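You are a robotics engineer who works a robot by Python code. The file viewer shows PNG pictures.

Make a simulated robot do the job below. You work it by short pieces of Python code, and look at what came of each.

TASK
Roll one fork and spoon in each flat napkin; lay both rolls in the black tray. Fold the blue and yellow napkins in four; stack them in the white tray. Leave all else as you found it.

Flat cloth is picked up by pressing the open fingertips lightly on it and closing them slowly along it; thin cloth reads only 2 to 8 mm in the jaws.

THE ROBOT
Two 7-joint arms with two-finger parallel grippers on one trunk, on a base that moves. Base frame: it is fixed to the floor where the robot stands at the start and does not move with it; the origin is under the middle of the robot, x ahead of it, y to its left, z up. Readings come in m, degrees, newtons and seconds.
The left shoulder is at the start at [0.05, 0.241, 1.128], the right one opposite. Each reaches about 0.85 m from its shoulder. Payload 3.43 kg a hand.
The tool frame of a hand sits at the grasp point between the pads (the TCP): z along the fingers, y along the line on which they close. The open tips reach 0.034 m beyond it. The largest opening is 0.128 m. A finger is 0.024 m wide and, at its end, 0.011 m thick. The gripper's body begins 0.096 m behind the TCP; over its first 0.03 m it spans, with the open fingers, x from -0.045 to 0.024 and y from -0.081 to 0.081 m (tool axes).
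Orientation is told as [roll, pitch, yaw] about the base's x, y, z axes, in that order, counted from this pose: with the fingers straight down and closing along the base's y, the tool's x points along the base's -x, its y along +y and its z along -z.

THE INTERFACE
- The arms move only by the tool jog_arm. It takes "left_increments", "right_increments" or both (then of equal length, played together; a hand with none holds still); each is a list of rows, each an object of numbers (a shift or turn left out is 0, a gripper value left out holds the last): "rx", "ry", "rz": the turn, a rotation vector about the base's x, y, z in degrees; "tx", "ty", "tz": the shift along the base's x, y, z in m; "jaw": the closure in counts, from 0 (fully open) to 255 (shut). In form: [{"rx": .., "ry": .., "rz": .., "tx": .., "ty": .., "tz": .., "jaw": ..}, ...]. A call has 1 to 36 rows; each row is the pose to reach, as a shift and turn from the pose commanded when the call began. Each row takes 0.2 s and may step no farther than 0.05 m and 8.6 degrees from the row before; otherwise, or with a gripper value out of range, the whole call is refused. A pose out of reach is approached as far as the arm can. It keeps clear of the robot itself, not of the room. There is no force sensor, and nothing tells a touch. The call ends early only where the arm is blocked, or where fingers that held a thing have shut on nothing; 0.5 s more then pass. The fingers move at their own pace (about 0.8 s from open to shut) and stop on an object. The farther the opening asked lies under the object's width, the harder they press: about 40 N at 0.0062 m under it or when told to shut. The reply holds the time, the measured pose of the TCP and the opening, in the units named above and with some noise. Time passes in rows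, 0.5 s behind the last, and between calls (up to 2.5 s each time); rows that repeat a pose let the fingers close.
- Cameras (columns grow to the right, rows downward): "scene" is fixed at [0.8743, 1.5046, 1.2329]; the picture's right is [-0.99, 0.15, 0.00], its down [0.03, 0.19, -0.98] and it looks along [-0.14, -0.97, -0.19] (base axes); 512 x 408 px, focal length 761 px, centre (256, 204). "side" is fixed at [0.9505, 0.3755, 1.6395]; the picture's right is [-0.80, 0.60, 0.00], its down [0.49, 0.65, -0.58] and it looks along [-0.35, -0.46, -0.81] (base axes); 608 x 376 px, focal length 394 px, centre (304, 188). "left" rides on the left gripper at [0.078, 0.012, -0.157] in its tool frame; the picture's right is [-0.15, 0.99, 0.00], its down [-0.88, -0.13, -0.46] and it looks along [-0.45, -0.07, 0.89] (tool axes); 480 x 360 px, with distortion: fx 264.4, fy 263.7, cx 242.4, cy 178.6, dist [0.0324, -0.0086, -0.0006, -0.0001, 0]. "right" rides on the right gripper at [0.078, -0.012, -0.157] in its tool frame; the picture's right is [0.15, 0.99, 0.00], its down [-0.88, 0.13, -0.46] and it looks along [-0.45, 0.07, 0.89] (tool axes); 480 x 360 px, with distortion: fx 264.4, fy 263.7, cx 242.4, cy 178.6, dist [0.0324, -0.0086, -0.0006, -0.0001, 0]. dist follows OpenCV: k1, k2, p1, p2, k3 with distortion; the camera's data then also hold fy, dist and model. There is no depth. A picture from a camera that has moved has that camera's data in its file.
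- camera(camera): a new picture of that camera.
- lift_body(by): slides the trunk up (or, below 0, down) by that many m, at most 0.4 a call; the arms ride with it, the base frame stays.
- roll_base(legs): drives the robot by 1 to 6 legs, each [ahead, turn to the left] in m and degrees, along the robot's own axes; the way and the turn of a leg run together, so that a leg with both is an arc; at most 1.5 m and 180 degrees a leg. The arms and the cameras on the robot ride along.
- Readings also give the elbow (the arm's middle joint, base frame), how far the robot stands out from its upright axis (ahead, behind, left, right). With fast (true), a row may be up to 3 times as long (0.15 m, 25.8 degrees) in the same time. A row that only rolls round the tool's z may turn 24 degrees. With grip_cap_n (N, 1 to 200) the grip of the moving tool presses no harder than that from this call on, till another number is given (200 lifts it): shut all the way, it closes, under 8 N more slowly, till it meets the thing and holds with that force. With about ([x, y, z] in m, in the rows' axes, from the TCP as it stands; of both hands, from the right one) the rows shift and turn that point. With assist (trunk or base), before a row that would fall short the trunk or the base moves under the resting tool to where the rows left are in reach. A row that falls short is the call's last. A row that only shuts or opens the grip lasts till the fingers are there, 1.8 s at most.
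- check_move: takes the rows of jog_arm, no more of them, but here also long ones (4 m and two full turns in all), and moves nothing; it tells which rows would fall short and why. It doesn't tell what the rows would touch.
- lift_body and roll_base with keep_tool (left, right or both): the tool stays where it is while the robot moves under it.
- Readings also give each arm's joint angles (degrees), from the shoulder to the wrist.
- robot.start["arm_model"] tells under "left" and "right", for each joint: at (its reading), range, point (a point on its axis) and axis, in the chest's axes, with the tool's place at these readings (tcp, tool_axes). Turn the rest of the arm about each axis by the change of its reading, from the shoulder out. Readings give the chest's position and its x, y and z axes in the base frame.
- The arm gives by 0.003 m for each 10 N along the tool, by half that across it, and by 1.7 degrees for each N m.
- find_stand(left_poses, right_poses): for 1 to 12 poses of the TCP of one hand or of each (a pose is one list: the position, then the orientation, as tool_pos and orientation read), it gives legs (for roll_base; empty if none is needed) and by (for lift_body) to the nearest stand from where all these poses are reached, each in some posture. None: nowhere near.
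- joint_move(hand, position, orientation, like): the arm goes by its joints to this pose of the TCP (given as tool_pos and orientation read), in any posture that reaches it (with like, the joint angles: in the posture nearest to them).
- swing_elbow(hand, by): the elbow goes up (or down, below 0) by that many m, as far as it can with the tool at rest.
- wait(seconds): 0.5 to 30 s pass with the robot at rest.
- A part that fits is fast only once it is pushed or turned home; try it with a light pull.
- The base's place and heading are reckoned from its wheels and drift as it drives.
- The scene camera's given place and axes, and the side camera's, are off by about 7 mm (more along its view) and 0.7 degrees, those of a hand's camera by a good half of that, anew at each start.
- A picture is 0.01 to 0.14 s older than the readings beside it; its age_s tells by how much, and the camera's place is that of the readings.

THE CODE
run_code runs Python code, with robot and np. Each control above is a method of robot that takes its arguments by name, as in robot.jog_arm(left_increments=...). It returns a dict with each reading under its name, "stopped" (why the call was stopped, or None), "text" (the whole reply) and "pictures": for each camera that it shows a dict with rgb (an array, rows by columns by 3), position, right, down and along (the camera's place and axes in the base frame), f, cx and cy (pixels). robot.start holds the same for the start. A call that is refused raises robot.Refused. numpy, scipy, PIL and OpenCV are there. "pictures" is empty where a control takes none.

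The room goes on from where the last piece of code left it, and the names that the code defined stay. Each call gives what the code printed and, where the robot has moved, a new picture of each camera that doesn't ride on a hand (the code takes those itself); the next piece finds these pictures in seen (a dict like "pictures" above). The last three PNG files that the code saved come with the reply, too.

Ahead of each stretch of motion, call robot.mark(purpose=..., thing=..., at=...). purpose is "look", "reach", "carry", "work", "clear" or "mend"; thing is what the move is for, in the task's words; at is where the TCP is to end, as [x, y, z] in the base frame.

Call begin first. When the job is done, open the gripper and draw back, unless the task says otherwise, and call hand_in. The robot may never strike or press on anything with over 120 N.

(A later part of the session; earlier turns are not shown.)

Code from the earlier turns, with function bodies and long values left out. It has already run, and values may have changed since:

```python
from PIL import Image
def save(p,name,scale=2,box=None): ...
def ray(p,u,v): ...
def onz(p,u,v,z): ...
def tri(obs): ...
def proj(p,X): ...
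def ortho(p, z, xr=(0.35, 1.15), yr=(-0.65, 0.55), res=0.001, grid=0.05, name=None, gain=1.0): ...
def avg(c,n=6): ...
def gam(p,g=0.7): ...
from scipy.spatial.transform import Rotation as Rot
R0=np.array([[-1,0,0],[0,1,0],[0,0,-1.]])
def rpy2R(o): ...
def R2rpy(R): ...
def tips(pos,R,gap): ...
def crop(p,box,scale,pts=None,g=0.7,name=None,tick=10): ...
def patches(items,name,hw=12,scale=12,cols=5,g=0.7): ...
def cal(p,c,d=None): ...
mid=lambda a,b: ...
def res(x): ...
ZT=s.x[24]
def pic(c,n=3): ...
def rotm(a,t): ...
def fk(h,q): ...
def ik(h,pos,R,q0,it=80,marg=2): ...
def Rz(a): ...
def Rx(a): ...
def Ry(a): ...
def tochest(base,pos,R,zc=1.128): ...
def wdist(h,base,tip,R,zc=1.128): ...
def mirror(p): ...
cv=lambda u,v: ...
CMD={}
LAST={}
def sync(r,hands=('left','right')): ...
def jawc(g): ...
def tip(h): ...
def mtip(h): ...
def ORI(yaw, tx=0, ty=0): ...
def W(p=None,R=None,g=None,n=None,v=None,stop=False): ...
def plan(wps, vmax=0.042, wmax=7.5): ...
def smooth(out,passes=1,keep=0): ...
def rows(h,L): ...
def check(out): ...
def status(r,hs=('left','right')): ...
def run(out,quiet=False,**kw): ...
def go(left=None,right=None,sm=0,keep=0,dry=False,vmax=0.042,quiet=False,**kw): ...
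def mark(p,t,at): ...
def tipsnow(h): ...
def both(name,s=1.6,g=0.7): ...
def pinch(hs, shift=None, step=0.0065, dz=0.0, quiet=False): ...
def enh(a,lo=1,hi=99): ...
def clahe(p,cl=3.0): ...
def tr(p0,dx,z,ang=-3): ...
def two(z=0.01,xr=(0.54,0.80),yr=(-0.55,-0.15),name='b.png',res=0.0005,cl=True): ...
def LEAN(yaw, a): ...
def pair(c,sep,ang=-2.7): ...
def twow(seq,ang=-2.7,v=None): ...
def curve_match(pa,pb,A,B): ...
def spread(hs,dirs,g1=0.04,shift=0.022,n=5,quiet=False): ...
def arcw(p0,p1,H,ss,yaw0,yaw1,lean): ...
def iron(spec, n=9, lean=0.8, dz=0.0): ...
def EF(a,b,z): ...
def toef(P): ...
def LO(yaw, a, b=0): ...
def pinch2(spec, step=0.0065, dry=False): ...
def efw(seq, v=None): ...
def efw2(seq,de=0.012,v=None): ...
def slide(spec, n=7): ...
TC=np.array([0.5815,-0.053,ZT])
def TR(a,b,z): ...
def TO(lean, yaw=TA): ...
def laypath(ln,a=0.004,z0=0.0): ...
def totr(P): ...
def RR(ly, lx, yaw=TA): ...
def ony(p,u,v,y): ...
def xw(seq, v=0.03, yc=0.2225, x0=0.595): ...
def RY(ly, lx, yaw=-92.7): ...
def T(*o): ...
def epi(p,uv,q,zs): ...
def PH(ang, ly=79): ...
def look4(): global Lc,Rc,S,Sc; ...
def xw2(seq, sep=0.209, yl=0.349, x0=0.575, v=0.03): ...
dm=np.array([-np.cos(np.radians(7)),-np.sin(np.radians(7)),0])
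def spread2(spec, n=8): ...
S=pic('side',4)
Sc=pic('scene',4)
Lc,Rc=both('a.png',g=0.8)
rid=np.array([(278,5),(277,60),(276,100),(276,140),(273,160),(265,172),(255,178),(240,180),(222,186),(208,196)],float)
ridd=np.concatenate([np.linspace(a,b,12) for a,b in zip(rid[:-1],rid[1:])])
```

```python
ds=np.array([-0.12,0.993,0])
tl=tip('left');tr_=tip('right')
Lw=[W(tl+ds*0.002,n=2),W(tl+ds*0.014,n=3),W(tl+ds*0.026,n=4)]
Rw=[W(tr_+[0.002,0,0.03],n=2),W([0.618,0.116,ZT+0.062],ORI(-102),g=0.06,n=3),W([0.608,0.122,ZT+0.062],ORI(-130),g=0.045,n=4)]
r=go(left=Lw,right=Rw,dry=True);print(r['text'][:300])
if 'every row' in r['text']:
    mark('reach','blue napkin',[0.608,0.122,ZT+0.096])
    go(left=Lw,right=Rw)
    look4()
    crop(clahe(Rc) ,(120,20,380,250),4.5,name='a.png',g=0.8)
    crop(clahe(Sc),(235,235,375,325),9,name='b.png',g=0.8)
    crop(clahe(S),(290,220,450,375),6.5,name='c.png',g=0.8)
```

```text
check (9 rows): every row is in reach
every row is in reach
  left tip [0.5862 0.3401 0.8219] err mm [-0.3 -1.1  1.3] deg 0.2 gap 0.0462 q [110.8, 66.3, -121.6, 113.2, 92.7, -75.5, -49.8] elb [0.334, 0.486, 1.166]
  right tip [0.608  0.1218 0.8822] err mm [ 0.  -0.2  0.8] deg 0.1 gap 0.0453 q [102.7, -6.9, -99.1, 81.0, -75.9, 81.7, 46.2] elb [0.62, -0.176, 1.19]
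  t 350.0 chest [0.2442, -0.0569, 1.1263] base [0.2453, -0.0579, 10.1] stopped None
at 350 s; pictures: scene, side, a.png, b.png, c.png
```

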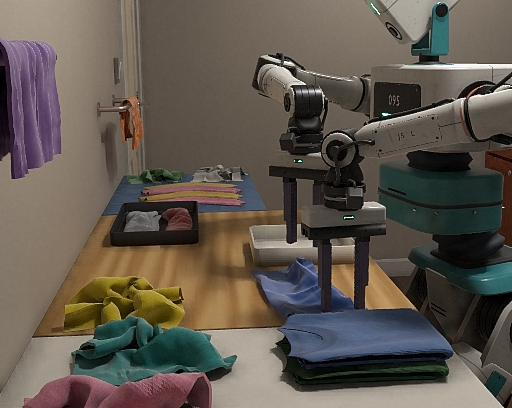

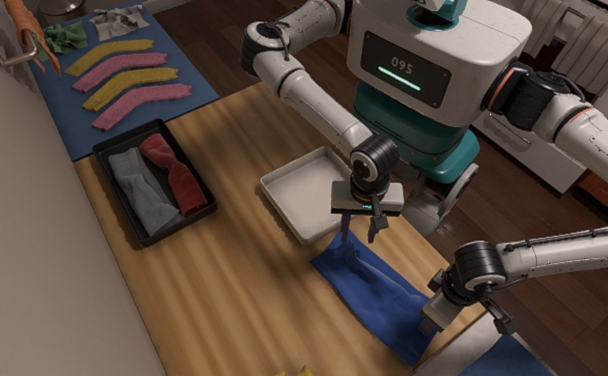

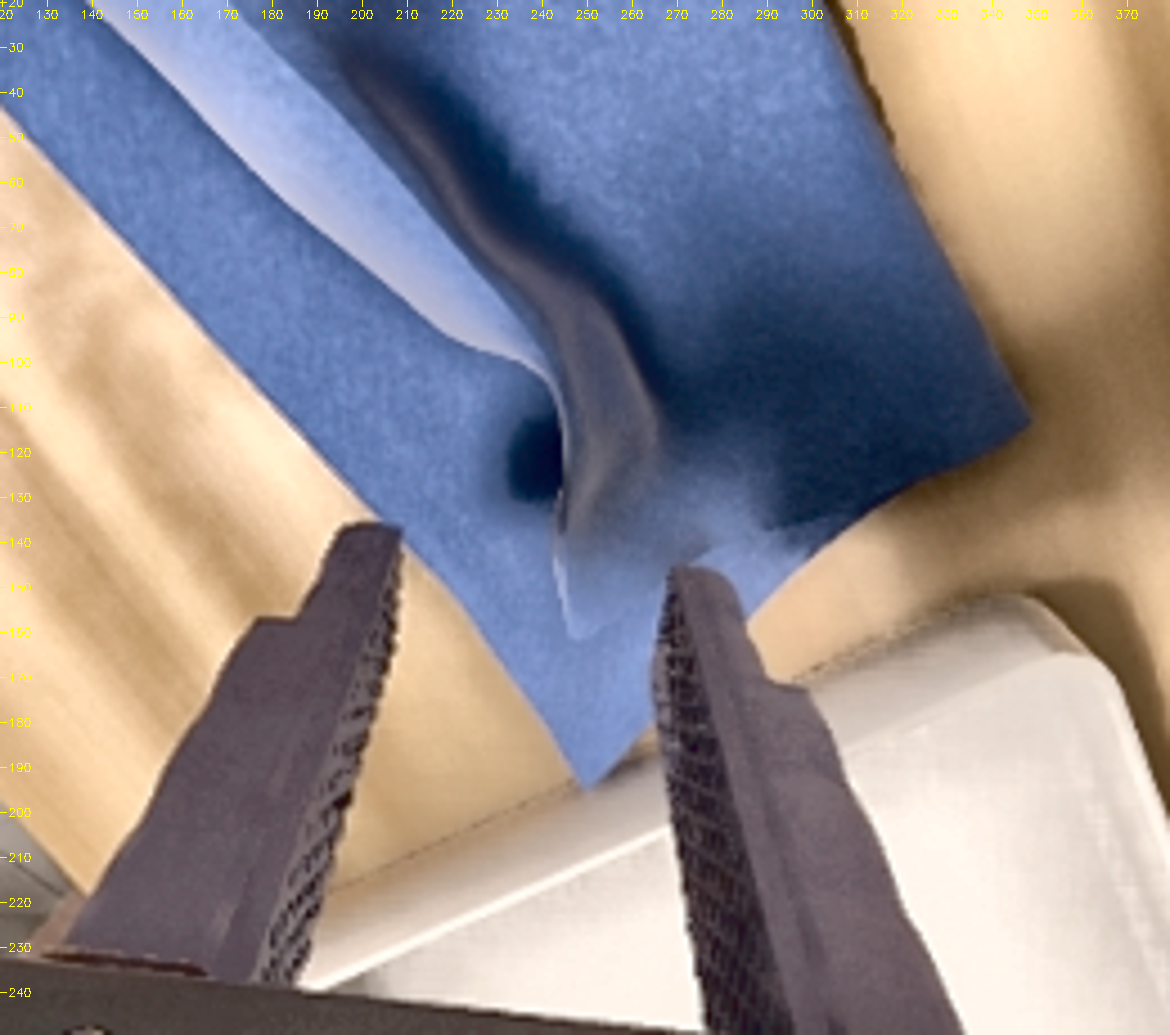

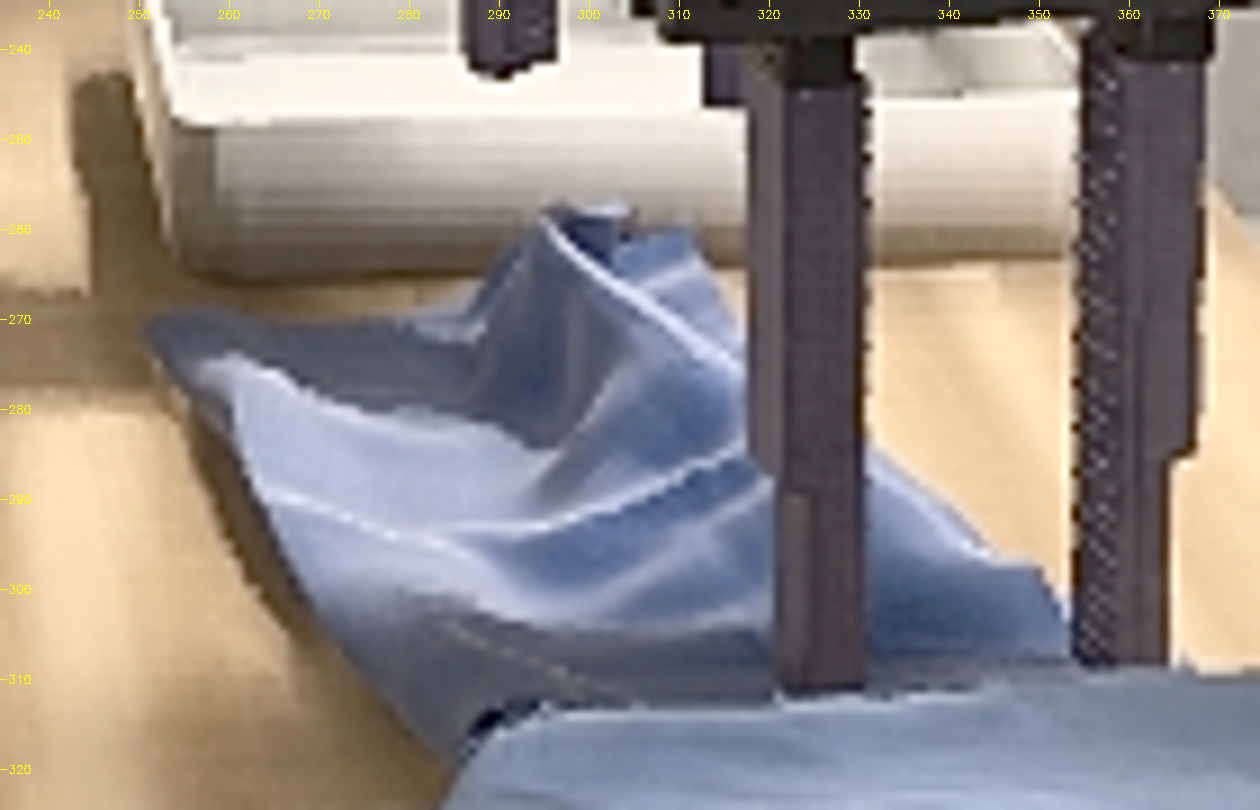

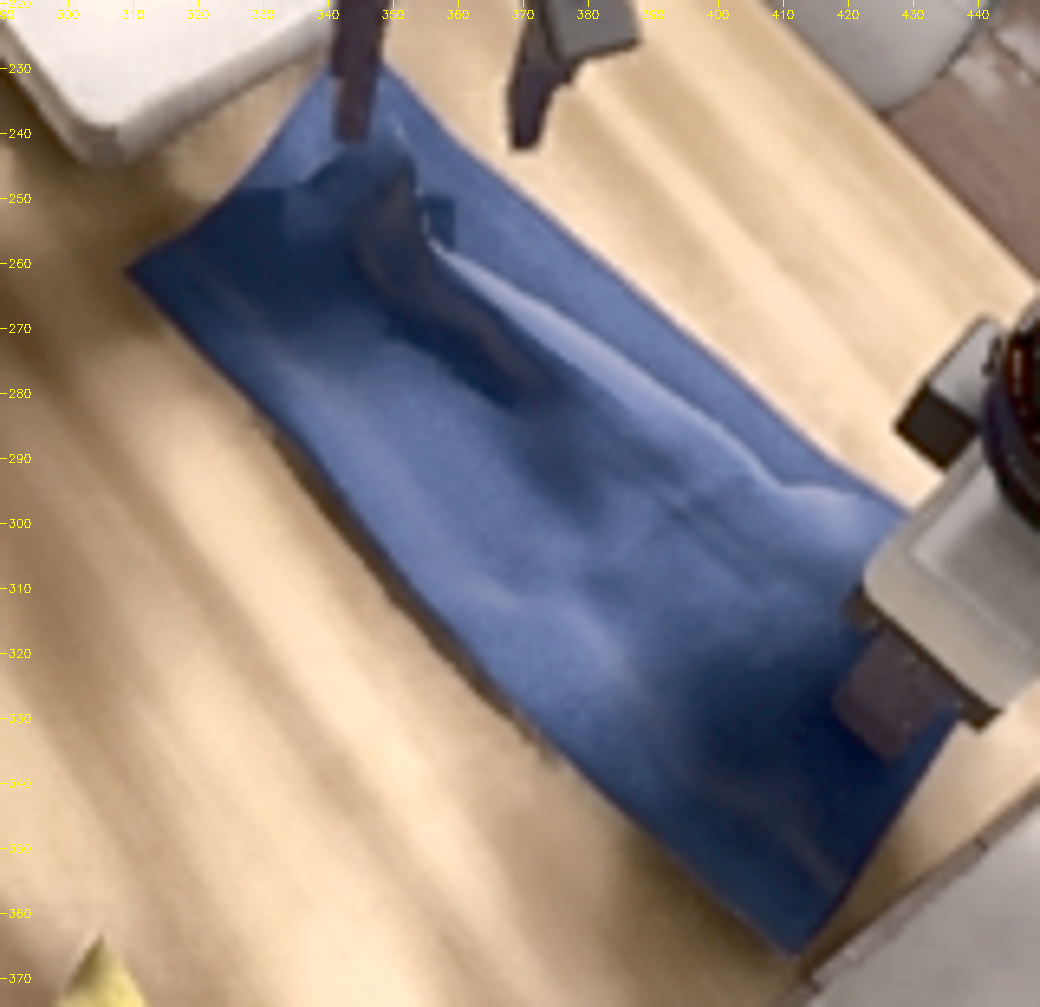

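```python
print('corner',T((Rc,248,161),(Sc,304,258)),T((Rc,248,161),(S,350,238)))
print('apex',T((Rc,243,104),(Sc,295,258)),T((Rc,243,104),(S,356,258)))
print('mid',T((Rc,244,133),(S,353,246)))
print('bottom corner',T((Rc,250,195),(Sc,311,260)))
print('crease corner',onz(Rc,348,113,ZT+0.003),'side edge meets',onz(Rc,300,140,ZT+0.003))
for uv in [(207,140),(160,85),(120,42)]: print(onz(Rc,*uv,ZT+0.002))
for uv in [(265,115),(255,85),(235,60)]: print('base',onz(Rc,*uv,ZT+0.006))
two(0.002,(0.52,0.76),(0.02,0.40),'a.png',0.0005)
```

```text
corner (array([0.603 , 0.1007, 0.0289]), [0.0008, 0.0008]) (array([0.6009, 0.0984, 0.0226]), [0.0, 0.0])
apex (array([0.6288, 0.1498, 0.0432]), [0.0019, 0.0019]) (array([0.6259, 0.147 , 0.0302]), [0.0009, 0.0009])
mid (array([0.6148, 0.1253, 0.0374]), [0.0027, 0.0027])
bottom corner (array([0.5809, 0.0597, 0.0128]), [0.0006, 0.0006])
crease corner [0.7027 0.0836 0.8224] side edge meets [0.6526 0.0833 0.8224]
[0.5735 0.1316 0.8214]
[0.5674 0.1963 0.8214]
[0.5611 0.2401 0.8214]
base [0.6353 0.1241 0.8254]
base [0.6408 0.1521 0.8254]
base [0.6365 0.1785 0.8254]
at 350 s; pictures: a.png
```

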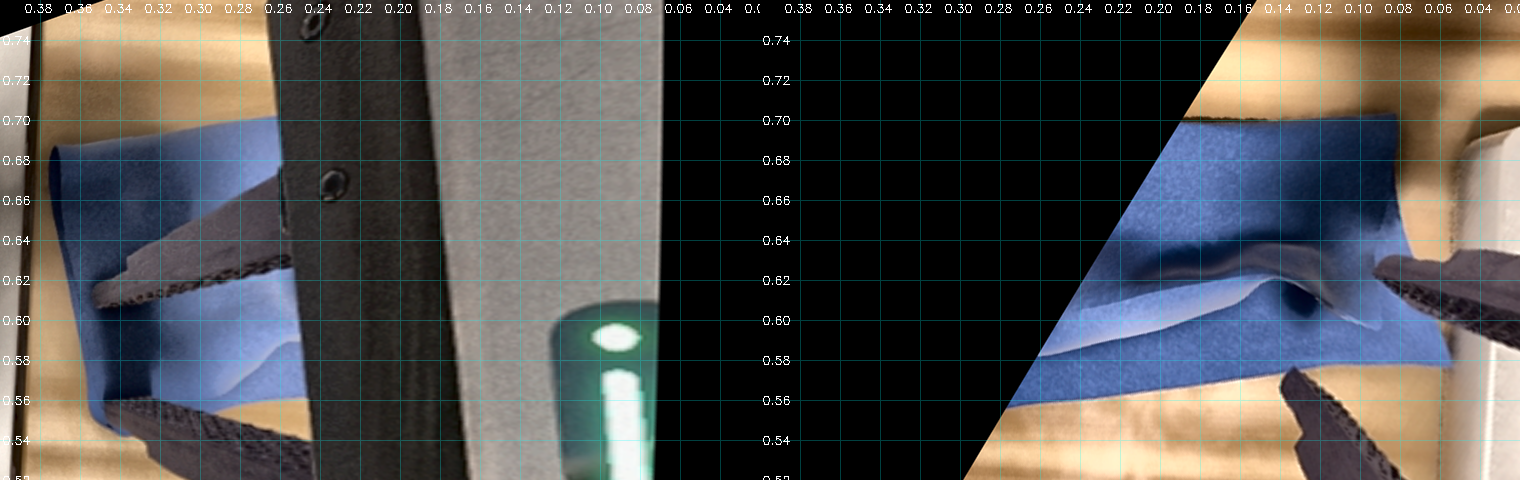

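```python
def sweep(h,F,d,g0,g1,yaw,zpin=0.8205,lift=0.003,n=8,press=True):
    # far finger (centre F) pins; the other one slides along d, 'lift' above it
    L=[];gl=list(np.linspace(g0,g1,n+1)[1:])+[g1,g1];gp=[g0]+list(np.linspace(g0,g1,n+1)[1:])+[g1]
    for i,(g,q) in enumerate(zip(gl,gp)):
        lf=0 if (press and i==len(gl)-1) else lift
        L.append(pinpose(F,d,q,yaw,zpin,lf)+(jawc(g),))
    return L
def pinpose(F,d,g,yaw,zpin,lift):
    le=np.arcsin(lift/(g+0.011));R=Rot.from_rotvec(le*np.cross([0,0,1],-d)).as_matrix()@ORI(yaw)
    t=np.array([F[0],F[1],zpin])+d*(g/2+0.0055)+[0,0,np.sin(le)*(g/2+0.009)]
    return (t-R[:,2]*0.034,R)
F=[0.678,0.142]
p0,R0_=pinpose(F,dm,0.014,-84,0.8205,0.003);t0=p0+R0_[:,2]*0.034
Rw=[W([0.655,0.136,ZT+0.056],ORI(-100,3),g=0.022,n=4),W(t0+[0.002,0,0.018],R0_,g=0.014,n=3),W(t0,R0_,n=2)]
out=plan({'right':Rw});out['right']=out['right']+sweep('right',F,dm,0.014,0.08,-84)
r=check(out);print(r['text'][:200])
if 'every row' in r['text']:
    mark('work','blue napkin',out['right'][-1][0])
    run(out)
    look4()
    crop(clahe(Rc) ,(120,0,380,250),4.2,name='a.png',g=0.8)
    crop(clahe(Sc),(235,235,375,325),9,name='b.png',g=0.8)
    crop(clahe(S),(290,220,450,375),6.5,name='c.png',g=0.8)
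```

```text
check (20 rows): every row is in reach
every row is in reach
  right tip [0.6328 0.1361 0.8212] err mm [-0.1 -0.4  0.7] deg 0.2 gap 0.0798 q [93.7, -10.0, -101.3, 72.3, -83.0, 79.8, -4.5] elb [0.62, -0.16, 1.142]
  t 354.7 chest [0.244, -0.0569, 1.1263] base [0.2453, -0.0579, 10.1] stopped None
at 355 s; pictures: scene, side, a.png, b.png, c.png
```

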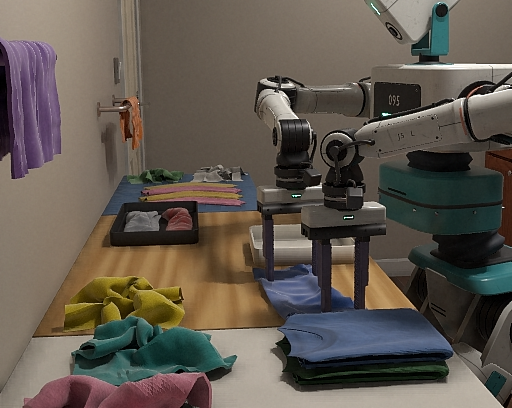

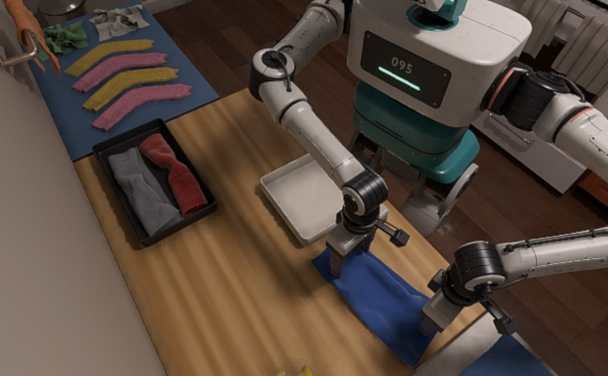

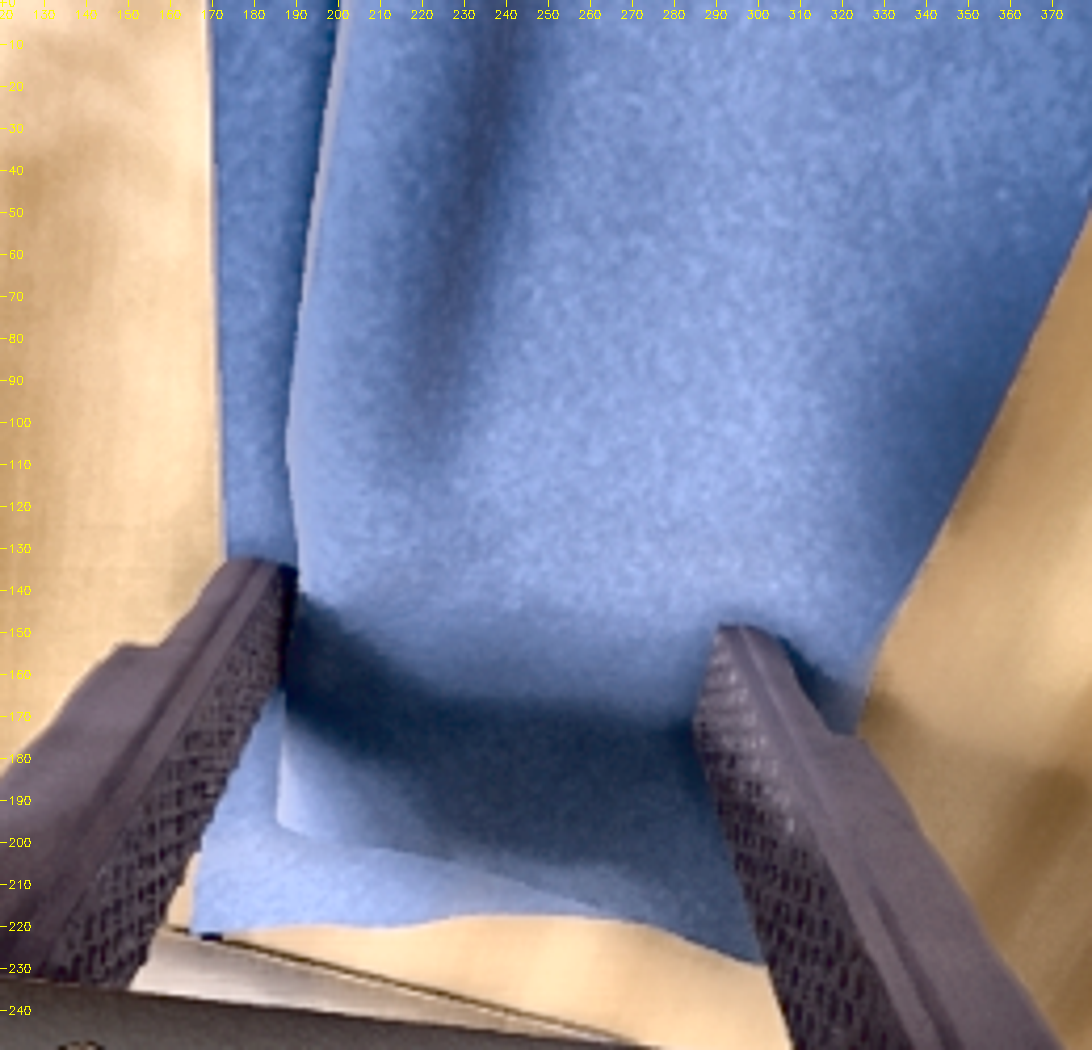

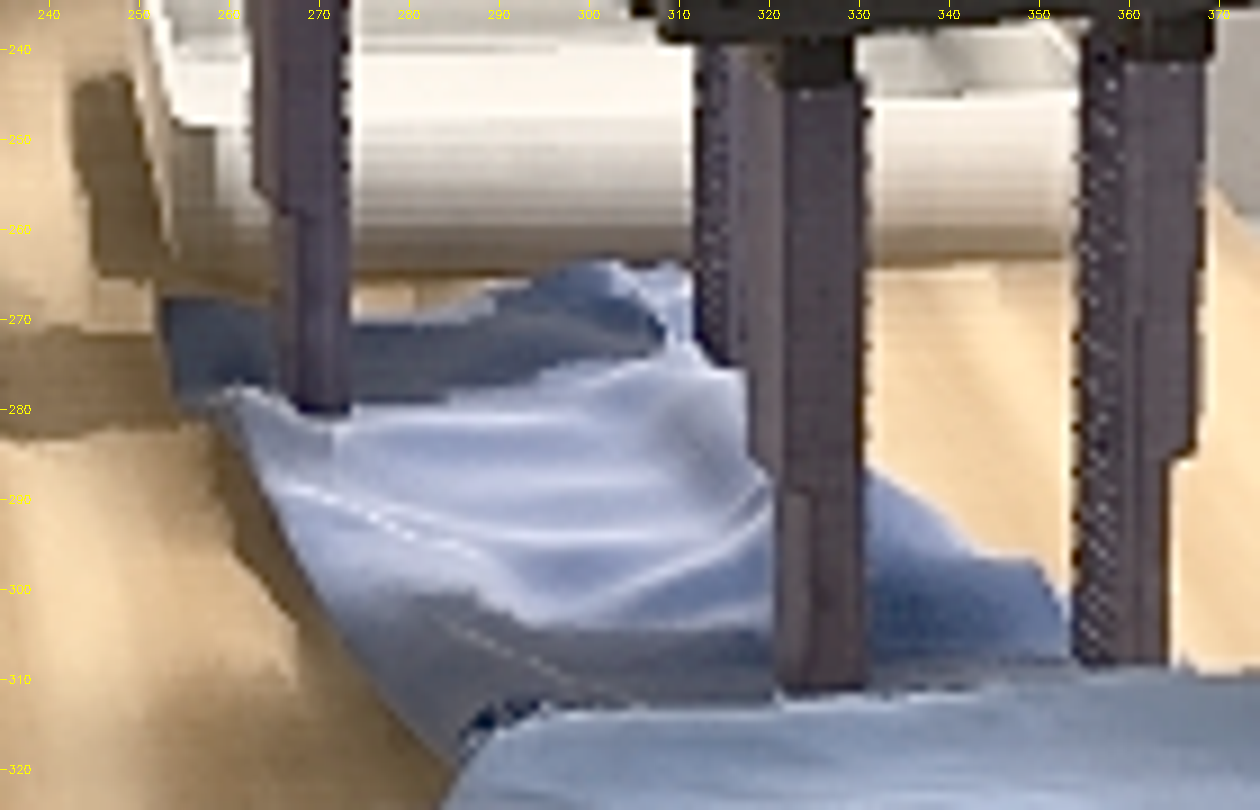

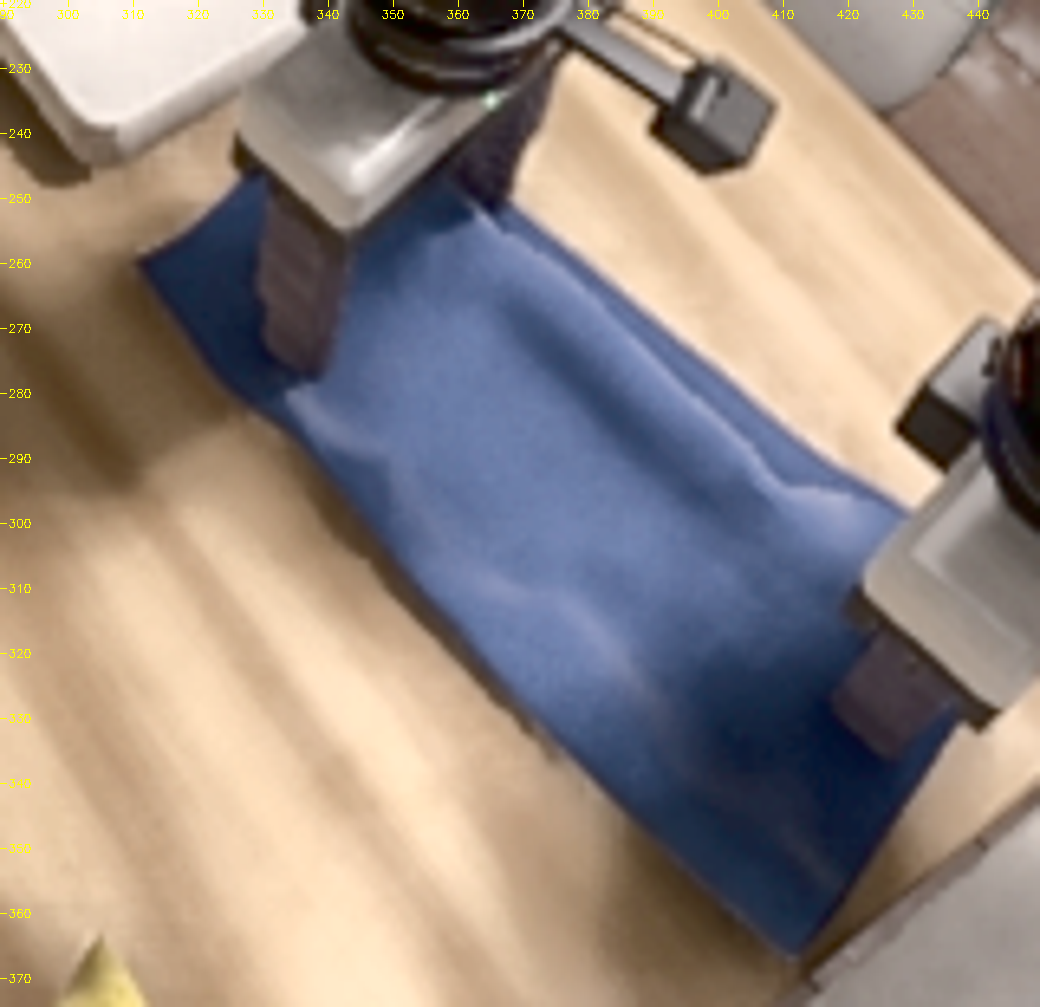

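```python
tl=tip('left');tr_=tip('right')
Lw=[W(tl+[0,0,0.03],n=2),W([0.64,0.35,ZT+0.10],ORI(-88,-3),n=3),W([0.73,0.355,ZT+0.14],ORI(-92,-8),n=4),W([0.80,0.355,ZT+0.13],ORI(-93,-12),g=0.046,n=5)]
Rw=[W(tr_+[0,0,0.025],n=2),W([0.632,0.145,ZT+0.05],ORI(-62),n=3),W([0.632,0.175,ZT+0.06],ORI(-32),n=4),W([0.632,0.215,ZT+0.05],ORI(5),g=0.088,n=5)]
r=go(left=Lw,right=Rw,dry=True);print(r['text'][:400])
if 'every row' in r['text']:
    mark('reach','blue napkin',[0.632,0.215,ZT+0.084])
    go(left=Lw,right=Rw)
    look4()
    save(np.hstack([gam(Lc,0.7),gam(Rc,0.7)]),'a.png',1.7)
    Image.fromarray(np.hstack([ortho(clahe(p),ZT+0.003,xr=(0.50,0.76),yr=(0.02,0.40),res=0.0005,grid=0.02) for p in (Rc,S)])).save('b.png')
    crop(clahe(Sc),(235,235,375,325),9,name='c.png',g=0.8)
```

```text
check (14 rows): right hand would fall short: row 10, 11, 12, 13, 14 (row 10: the arm would meet the robot's body; short by 0.006 m and 6.0 degrees; no clear posture reaches the last pose from here; it does with the tool turned by [15.0, 1.0, 0.0] degrees about the base axes; with assist the robot looks for a place from which the rows are in reach)
right hand would fall short: row 10, 11, 12, 13, 14 (row 10: the arm would meet the robot's body; short by 0.006 m and 6.0 degrees; no clear posture reaches the last pose from here; it does with the tool turned by [15.0, 1.0, 0.0] degrees about the base axes; with assist the robot looks for a place from which the rows are in reach)
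at 355 s; pictures: scene, side
```

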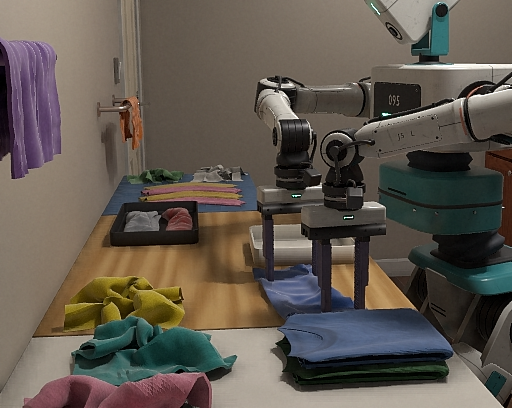

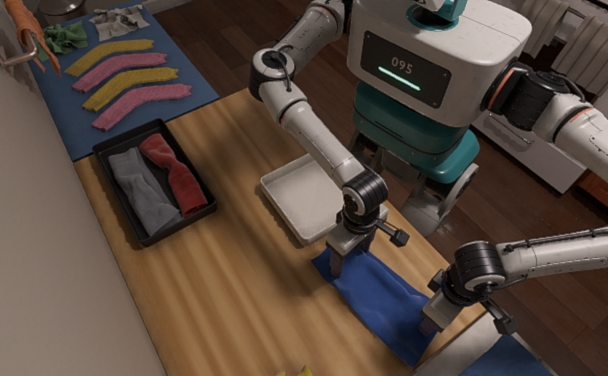

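```python
def ok(r): return 'every row' in r['text']
def pose(t,R):
    p=np.array(t)-R[:,2]*0.034
    e=Rot.from_matrix(R@R0.T).as_euler('xyz',degrees=True)
    return [float(x) for x in p]+[float(x) for x in e]
print(pose(tip('right'),CMD['right']['R']),LAST['right_tool_pos'],LAST['right_orientation'])
LwAway=[W(tl+[0,0,0.03],n=2),W([0.64,0.35,ZT+0.10],ORI(-88,-3),n=3),W([0.73,0.355,ZT+0.14],ORI(-92,-8),n=4),W([0.80,0.355,ZT+0.13],ORI(-93,-12),g=0.046,n=5)]
for lx in (-12,-6,0,6,12):
  for yaw in (5,-175):
    Rw=[W(tr_+[0,0,0.025],n=2),W([0.632,0.145,ZT+0.05],ORI(-84+(yaw+84)*.25),n=3),W([0.632,0.175,ZT+0.04],ORI(-84+(yaw+84)*.6),n=4),W([0.632,0.215,ZT+0.002],ORI(yaw,lx),g=0.088,n=5)]
    r=go(left=LwAway,right=Rw,dry=True,quiet=True)
P=[pose([0.632,0.215,ZT],ORI(5)),pose([0.6,0.12,ZT+0.16],ORI(0)),pose(TR(0,-0.04,0.01),TO(30))]
print(robot.find_stand(right_poses=P)['text'])
print(robot.find_stand(left_poses=P)['text'])
print(TC)
```

```text
[0.6328391501003199, 0.13645494487506576, 0.8545, 0.0, 0.0, -84.0] [0.6327, 0.1361, 0.8552] [0.2, 0.0, -84.0]
check (16 rows): right hand would fall short: row 11, 12, 13, 14, 15, 16 (row 11: the arm would meet the robot's body; short by 0.008 m and 5.0 degrees; no clear posture reaches the last pose from here; it does with the tool turned by [9.0, 11.0, 2.0] degrees about the base axes; with assist the robot looks for a place from which the rows are in reach)
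check (17 rows): right hand would fall short: row 13, 14, 15, 16, 17 (row 13: the arm would meet the robot's body; short by 0.009 m and 6.0 degrees; no clear posture reaches the last pose from here; it does with the tool turned by [15.0, 1.0, 3.0] degrees about the base axes; with assist the robot looks for a place from which the rows are in reach)
check (15 rows): right hand would fall short: row 11, 12, 13, 14, 15 (row 11: the arm would meet the robot's body; short by 0.009 m and 6.0 degrees; no clear posture reaches the last pose from here; it does with the tool turned by [15.0, 1.0, 2.0] degrees about the base axes; with assist the robot looks for a place from which the rows are in reach)
check (16 rows): right hand would fall short: row 12, 13, 14, 15, 16 (row 12: the arm would meet the robot's body; short by 0.01 m and 6.0 degrees; no clear posture reaches the last pose from here; it does with the tool turned by [15.0, 1.0, 2.0] degrees about the base axes; with assist the robot looks for a place from which the rows are in reach)
check (15 rows): right hand would fall short: row 11, 12, 13, 14, 15 (row 11: the arm would meet the robot's body; short by 0.008 m and 5.0 degrees; no clear posture reaches the last pose from here; it does with the tool turned by [15.0, 1.0, 0.0] degrees about the base axes; with assist the robot looks for a place from which the rows are in reach)
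check (16 rows): right hand would fall short: row 12, 13, 14, 15, 16 (row 12: the arm would meet the robot's body; short by 0.01 m and 7.0 degrees; no clear posture reaches the last pose from here; it does with the tool turned by [15.0, 1.0, 0.0] degrees about the base axes; with assist the robot looks for a place from which the rows are in reach)
check (15 rows): right hand would fall short: row 11, 12, 13, 14, 15 (row 11: the arm would meet the robot's body; short by 0.008 m and 5.0 degrees; no clear posture reaches the last pose from here; it does with the tool turned by [15.0, 1.0, -2.0] degrees about the base axes; with assist the robot looks for a place from which the rows are in reach)
check (16 rows): right hand would fall short: row 12, 13, 14, 15, 16 (row 12: the arm would meet the robot's body; short by 0.011 m and 7.0 degrees; no clear posture reaches the last pose from here; it does with the tool turned by [15.0, 1.0, -2.0] degrees about the base axes; with assist the robot looks for a place from which the rows are in reach)
check (16 rows): right hand would fall short: row 11, 12, 13, 14, 15, 16 (row 11: the arm would meet the robot's body; short by 0.005 m and 3.0 degrees; no clear posture reaches the last pose from here; it does with the tool turned by [15.0, 1.0, -3.0] degrees about the base axes; with assist the robot looks for a place from which the rows are in reach)
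check (17 rows): right hand would fall short: row 12, 13, 14, 15, 16, 17 (row 12: the arm would meet the robot's body; short by 0.009 m and 6.0 degrees; no clear posture reaches the last pose from here; it does with the tool turned by [15.0, 1.0, -3.0] degrees about the base axes; with assist the robot looks for a place from which the rows are in reach)
legs: [[0.0, -90.0], [-0.15, 0.0], [0.0, 90.0]]
by: 0.0
legs: [[0.0, -90.0], [0.15, 0.0], [0.0, 90.0]]
by: 0.0
[ 0.5815 -0.053   0.8194]
at 355 s; pictures: scene, side
```

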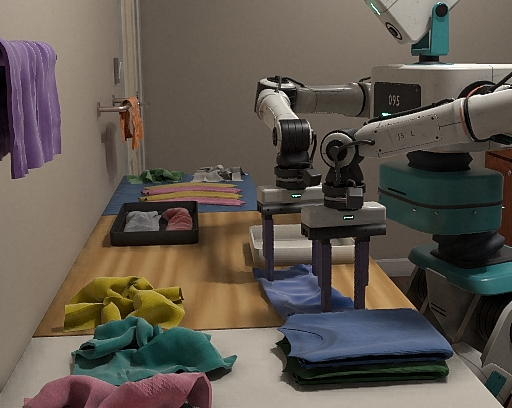

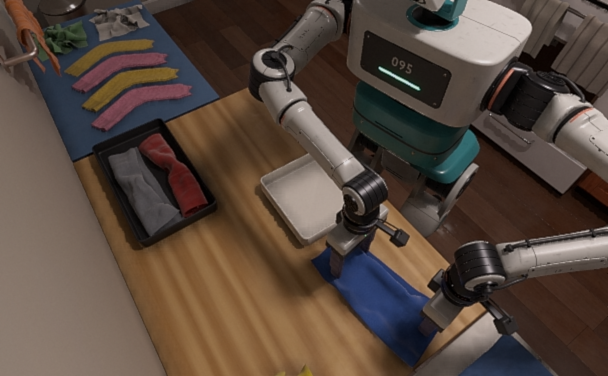

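```python
B=np.array([0.2453,-0.0579,0])
def sim(ws,dA,dx=0):
    # waypoints as they would look if the base had turned by dA (and gone dx ahead)
    Rm=Rz(-dA);hd=np.radians(10.1+dA/2);sh=dx*np.array([np.cos(hd),np.sin(hd),0])
    return [W(Rm@(np.array(w['p'])-B-sh)+B,Rm@w['R'],g=w['g'],n=w['n']) for w in ws]
seq=[W([0.632,0.145,ZT+0.05],ORI(-62)),W([0.632,0.215,ZT+0.05],ORI(5)),W([0.632,0.215,ZT],ORI(5)),W([0.62,0.19,ZT+0.10],ORI(3)),W(TR(0,0.16,0.14),TO(5))]
seq2=[W(TR(0,0.08,0.11),TO(15)),W(TR(0,0.0,0.03),TO(30)),W(TR(0,-0.04,0.008),TO(30))]
for dA in (4,6,8,10):
    print(dA,end=' ');go(left=[W([0.62,0.35,ZT+0.10],ORI(-88))]+[W([0.75,0.36,ZT+0.13],ORI(-88))]*4,right=sim(seq,dA),dry=True)
for dA in (6,8,10):
    print(dA,end=' ');go(right=sim([W(TR(0,0.12,0.12),TO(5))]+seq2,dA),dry=True)
print('left')
for ln in (0,10,20):
    print(ln,end=' ');go(left=[W([0.6,0.33,ZT+0.06],ORI(-84)),W([0.632,0.215,ZT+0.02],ORI(-175)),W(TR(0,0.1,0.13),TO(0,-183)),W(TR(0,-0.04,0.008),TO(ln,-183))],right=[W([0.63,0.0,ZT+0.10],ORI(-84)),W([0.66,-0.25,ZT+0.14],ORI(-84)),W([0.66,-0.4,ZT+0.14],ORI(-84)),W([0.66,-0.4,ZT+0.14],ORI(-84))],dry=True)
```

```text
4 check (20 rows): right hand would fall short: row 11, 12, 13, 14, 15 (row 11: the arm would meet the robot's body; short by 0.005 m and 5.0 degrees; another posture of the arm reaches the last pose; with assist the robot looks for a place from which the rows are in reach)
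6 check (20 rows): every row is in reach
8 check (20 rows): every row is in reach
10 check (20 rows): every row is in reach
6 check (18 rows): every row is in reach
8 check (17 rows): right hand would fall short: row 16, 17 (row 16: joint 4 at its end (1 is at the shoulder); short by 0.012 m and 0.0 degrees; the last pose is in reach with the trunk moved by 0.05 m; with assist the robot looks for a place from which the rows are in reach)
10 check (17 rows): right hand would fall short: row 15, 16, 17 (row 15: joint 4 at its end (1 is at the shoulder); short by 0.018 m and 2.0 degrees; the last pose is in reach with the trunk moved by 0.05 m; with assist the robot looks for a place from which the rows are in reach)
left
0 check (28 rows): every row is in reach
10 check (28 rows): every row is in reach
20 check (28 rows): left hand would fall short: row 28 (row 28: the arm would meet the robot's body; short by 0.02 m and 2.0 degrees; no clear posture reaches the last pose from here; it does with the tool turned by [-22.0, -19.0, -7.0] degrees about the base axes; with assist the robot looks for a place from which the rows are in reach)
at 355 s; pictures: scene, side
```

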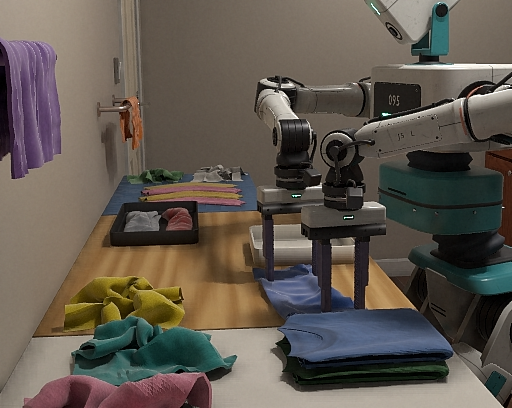

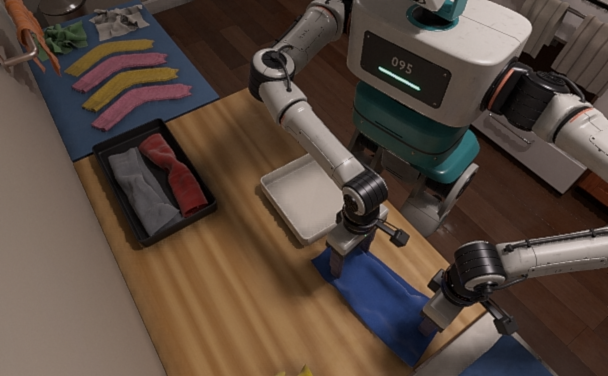

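```python
dA=6.5
Le=sim([W([0.79,0.35,ZT+0.14],ORI(-90,-14),g=0.046,n=5)],dA)[0]
Re=sim([W([0.632,0.215,ZT+0.05],ORI(5),g=0.088,n=5)],dA)[0]
print(Le['p'],Re['p'])
Lw=[W(tl+[0,0,0.03],n=2),W([0.65,0.33,ZT+0.10],ORI(-88,-3),n=3),W([0.75,0.305,ZT+0.145],ORI(-93,-9),n=4),Le]
Rw=[W(tr_+[0,0,0.025],n=2),W([0.64,0.14,ZT+0.05],ORI(-63),n=3),W([0.65,0.155,ZT+0.055],ORI(-35),n=4),Re]
r=go(left=Lw,right=Rw,dry=True)
if ok(r):
    mark('reach','blue napkin',[0.632,0.215,ZT+0.084])
    go(left=Lw,right=Rw)
    r=robot.roll_base(legs=[[0,dA]]);LAST.update(r);sync(r);print(r['stopped'],r['text'][:200])
    print(tip('left'),tip('right'),LAST['left_orientation'],LAST['right_orientation'])
    look4()
    save(np.hstack([gam(Lc,0.7),gam(Rc,0.7)]),'a.png',1.7)
    Image.fromarray(np.hstack([ortho(clahe(p),ZT+0.003,xr=(0.50,0.76),yr=(0.02,0.40),res=0.0005,grid=0.02) for p in (Rc,S)])).save('b.png')
    crop(clahe(Sc),(235,235,375,325),9,name='c.png',g=0.8)
```

```text
[0.8327 0.2857 0.9594] [0.6604 0.1695 0.8694]
check (14 rows): every row is in reach
  left tip [0.8326 0.2845 0.9591] err mm [-0.1 -1.  -0.3] deg 0.3 gap 0.0465 q [110.1, 31.7, -108.9, 65.0, 105.6, -76.5, -75.9] elb [0.48, 0.38, 1.214]
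  right tip [0.6603 0.1697 0.8696] err mm [-0.1  0.2  0.2] deg 0.0 gap 0.0879 q [94.8, -17.1, -94.6, 55.5, -82.8, 87.7, -96.0] elb [0.602, -0.125, 1.149]
  t 358.0 chest [0.2443, -0.0567, 1.1261] base [0.2453, -0.0579, 10.1] stopped None
None t: 359.2
left_tool_pos: [0.7815, 0.3507, 0.9923]
left_orientation: [14.1, -0.2, -90.0]
left_finger_gap: 0.0465
left_joint angles: [110.0, 31.7, -108.8, 65.0, 105.5, -76.5, -75.9]
left_elbow: [0.428, 0
[0.7898 0.3506 0.9593] [0.632  0.2149 0.8694] [14.1, -0.2, -90.0] [0.0, -0.1, 5.1]
at 359 s; pictures: scene, side, a.png, b.png, c.png
```

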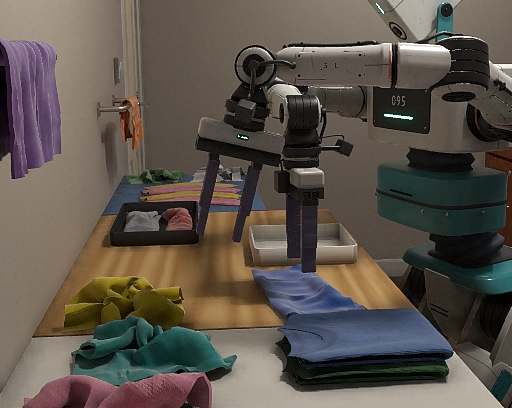

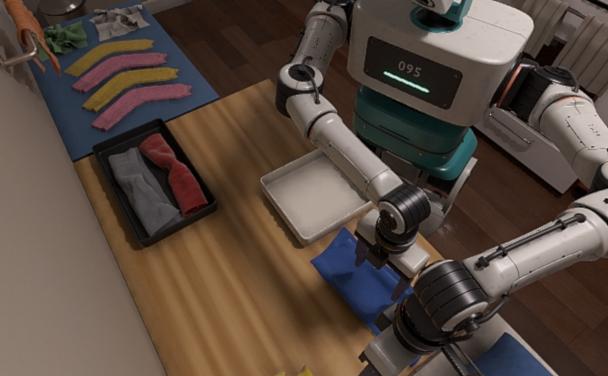

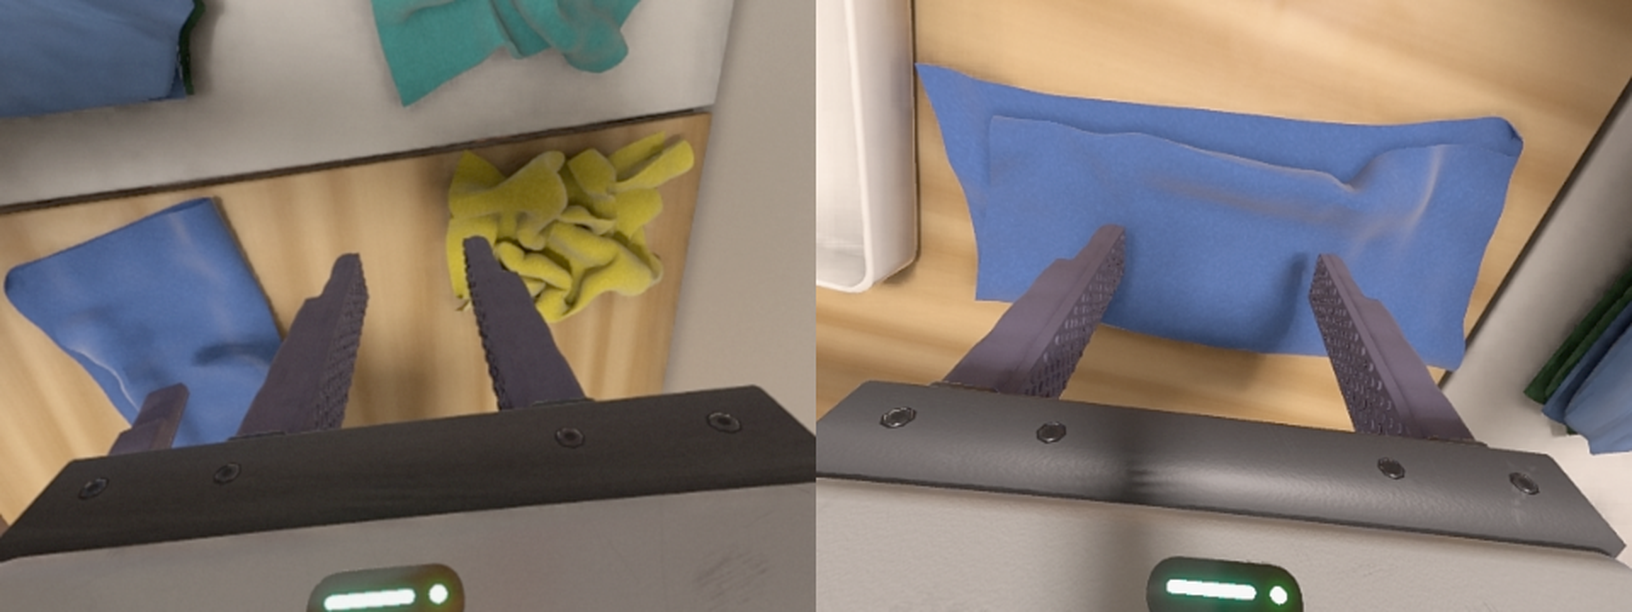

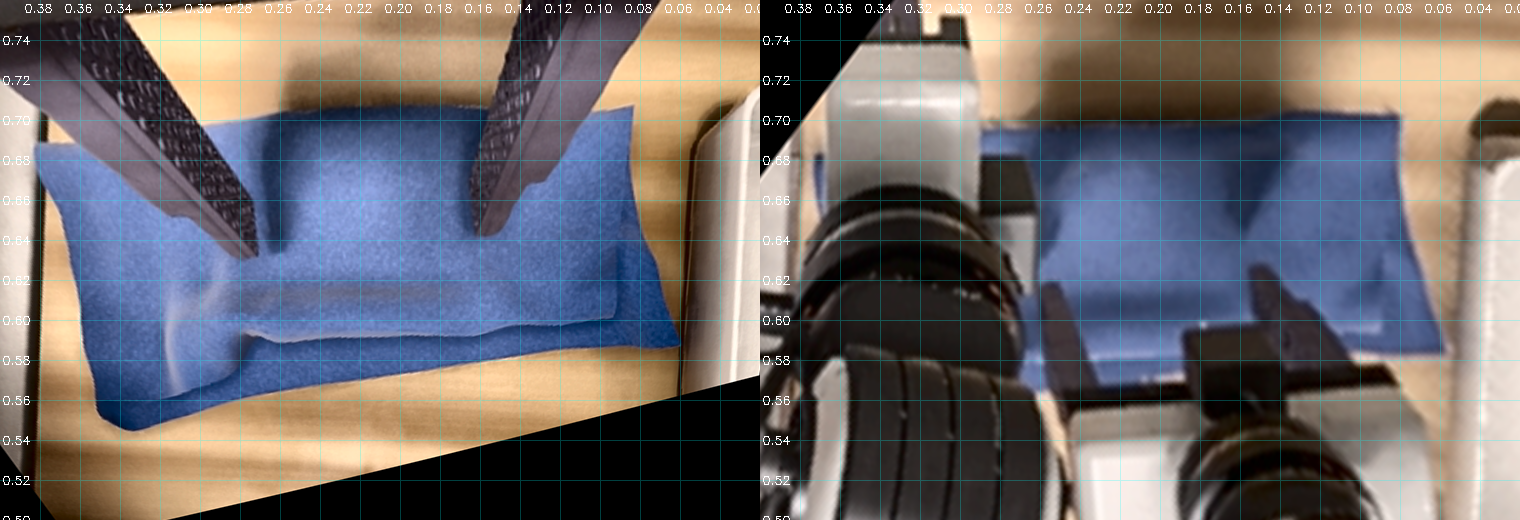

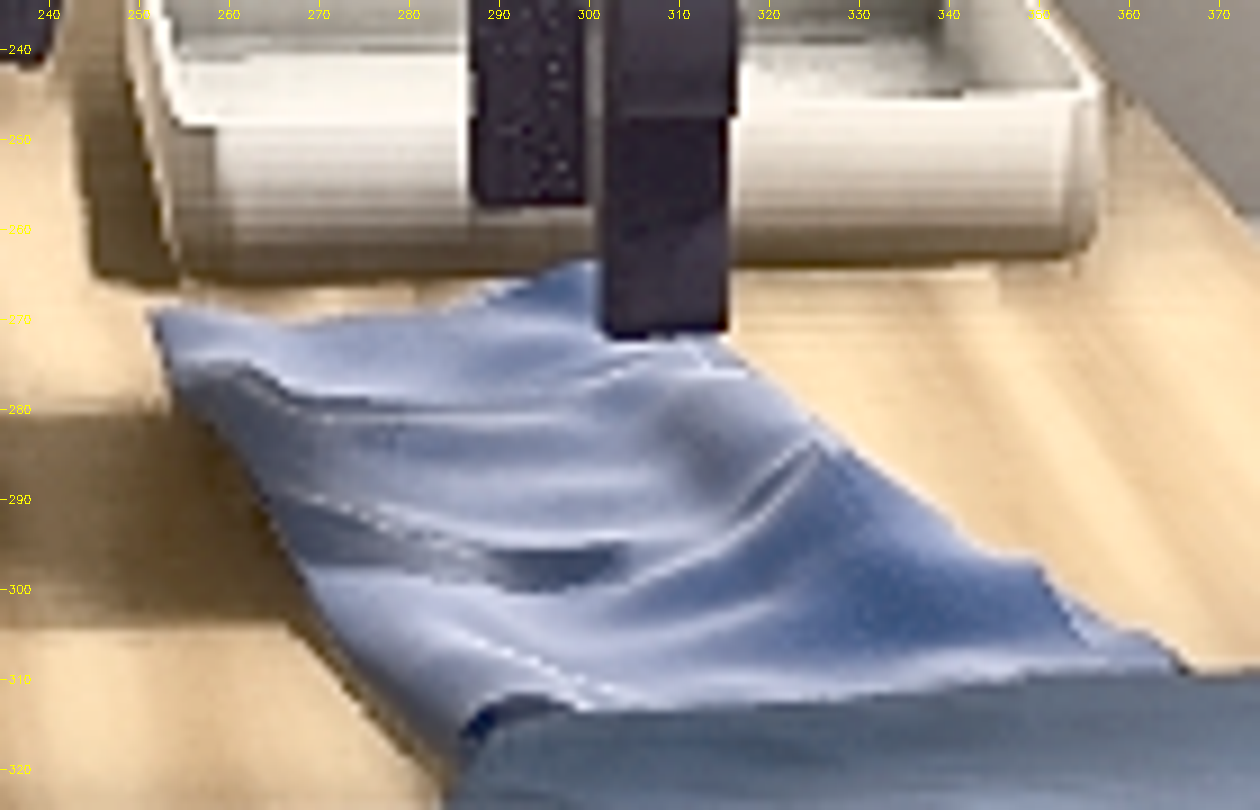

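```python
Rw=[W([0.630,0.219,0.832],ORI(6),n=2),W([0.630,0.219,0.8195],ORI(6),n=2)]
r=go(right=Rw,dry=True)
if ok(r):
    mark('reach','blue napkin',[0.63,0.219,0.8535])
    go(right=Rw)
    mark('work','blue napkin',[0.63,0.219,0.8535])
    pinch2({'right':(np.array([0.0,-0.0006,0.0003]),None)},step=0.0065)
    look4()
    save(np.hstack([gam(Lc,0.7),gam(Rc,0.7)]),'a.png',1.7)
    crop(clahe(Rc) ,(120,20,380,250),4.5,name='b.png',g=0.8)
    crop(clahe(Sc),(235,225,375,325),9,name='c.png',g=0.8)
```

```text
check (4 rows): every row is in reach
  right tip [0.6299 0.2189 0.8213] err mm [-0.1 -0.1  1.8] deg 0.0 gap 0.0879 q [86.9, -18.0, -93.1, 54.0, -91.0, 86.6, -97.1] elb [0.605, -0.08, 1.11]
  t 360.4 chest [0.244, -0.0569, 1.126] base [0.244, -0.0573, 17.0] stopped None
  right tip [0.6297 0.2189 0.8213] err mm [-0.3  0.6  1.5] deg 0.1 gap 0.0027 q [87.0, -18.1, -93.1, 54.0, -91.1, 86.6, -97.0] elb [0.604, -0.08, 1.11]
  t 364.6 chest [0.2441, -0.0569, 1.1259] base [0.244, -0.0573, 17.0] stopped None
at 365 s; pictures: scene, side, a.png, b.png, c.png
```

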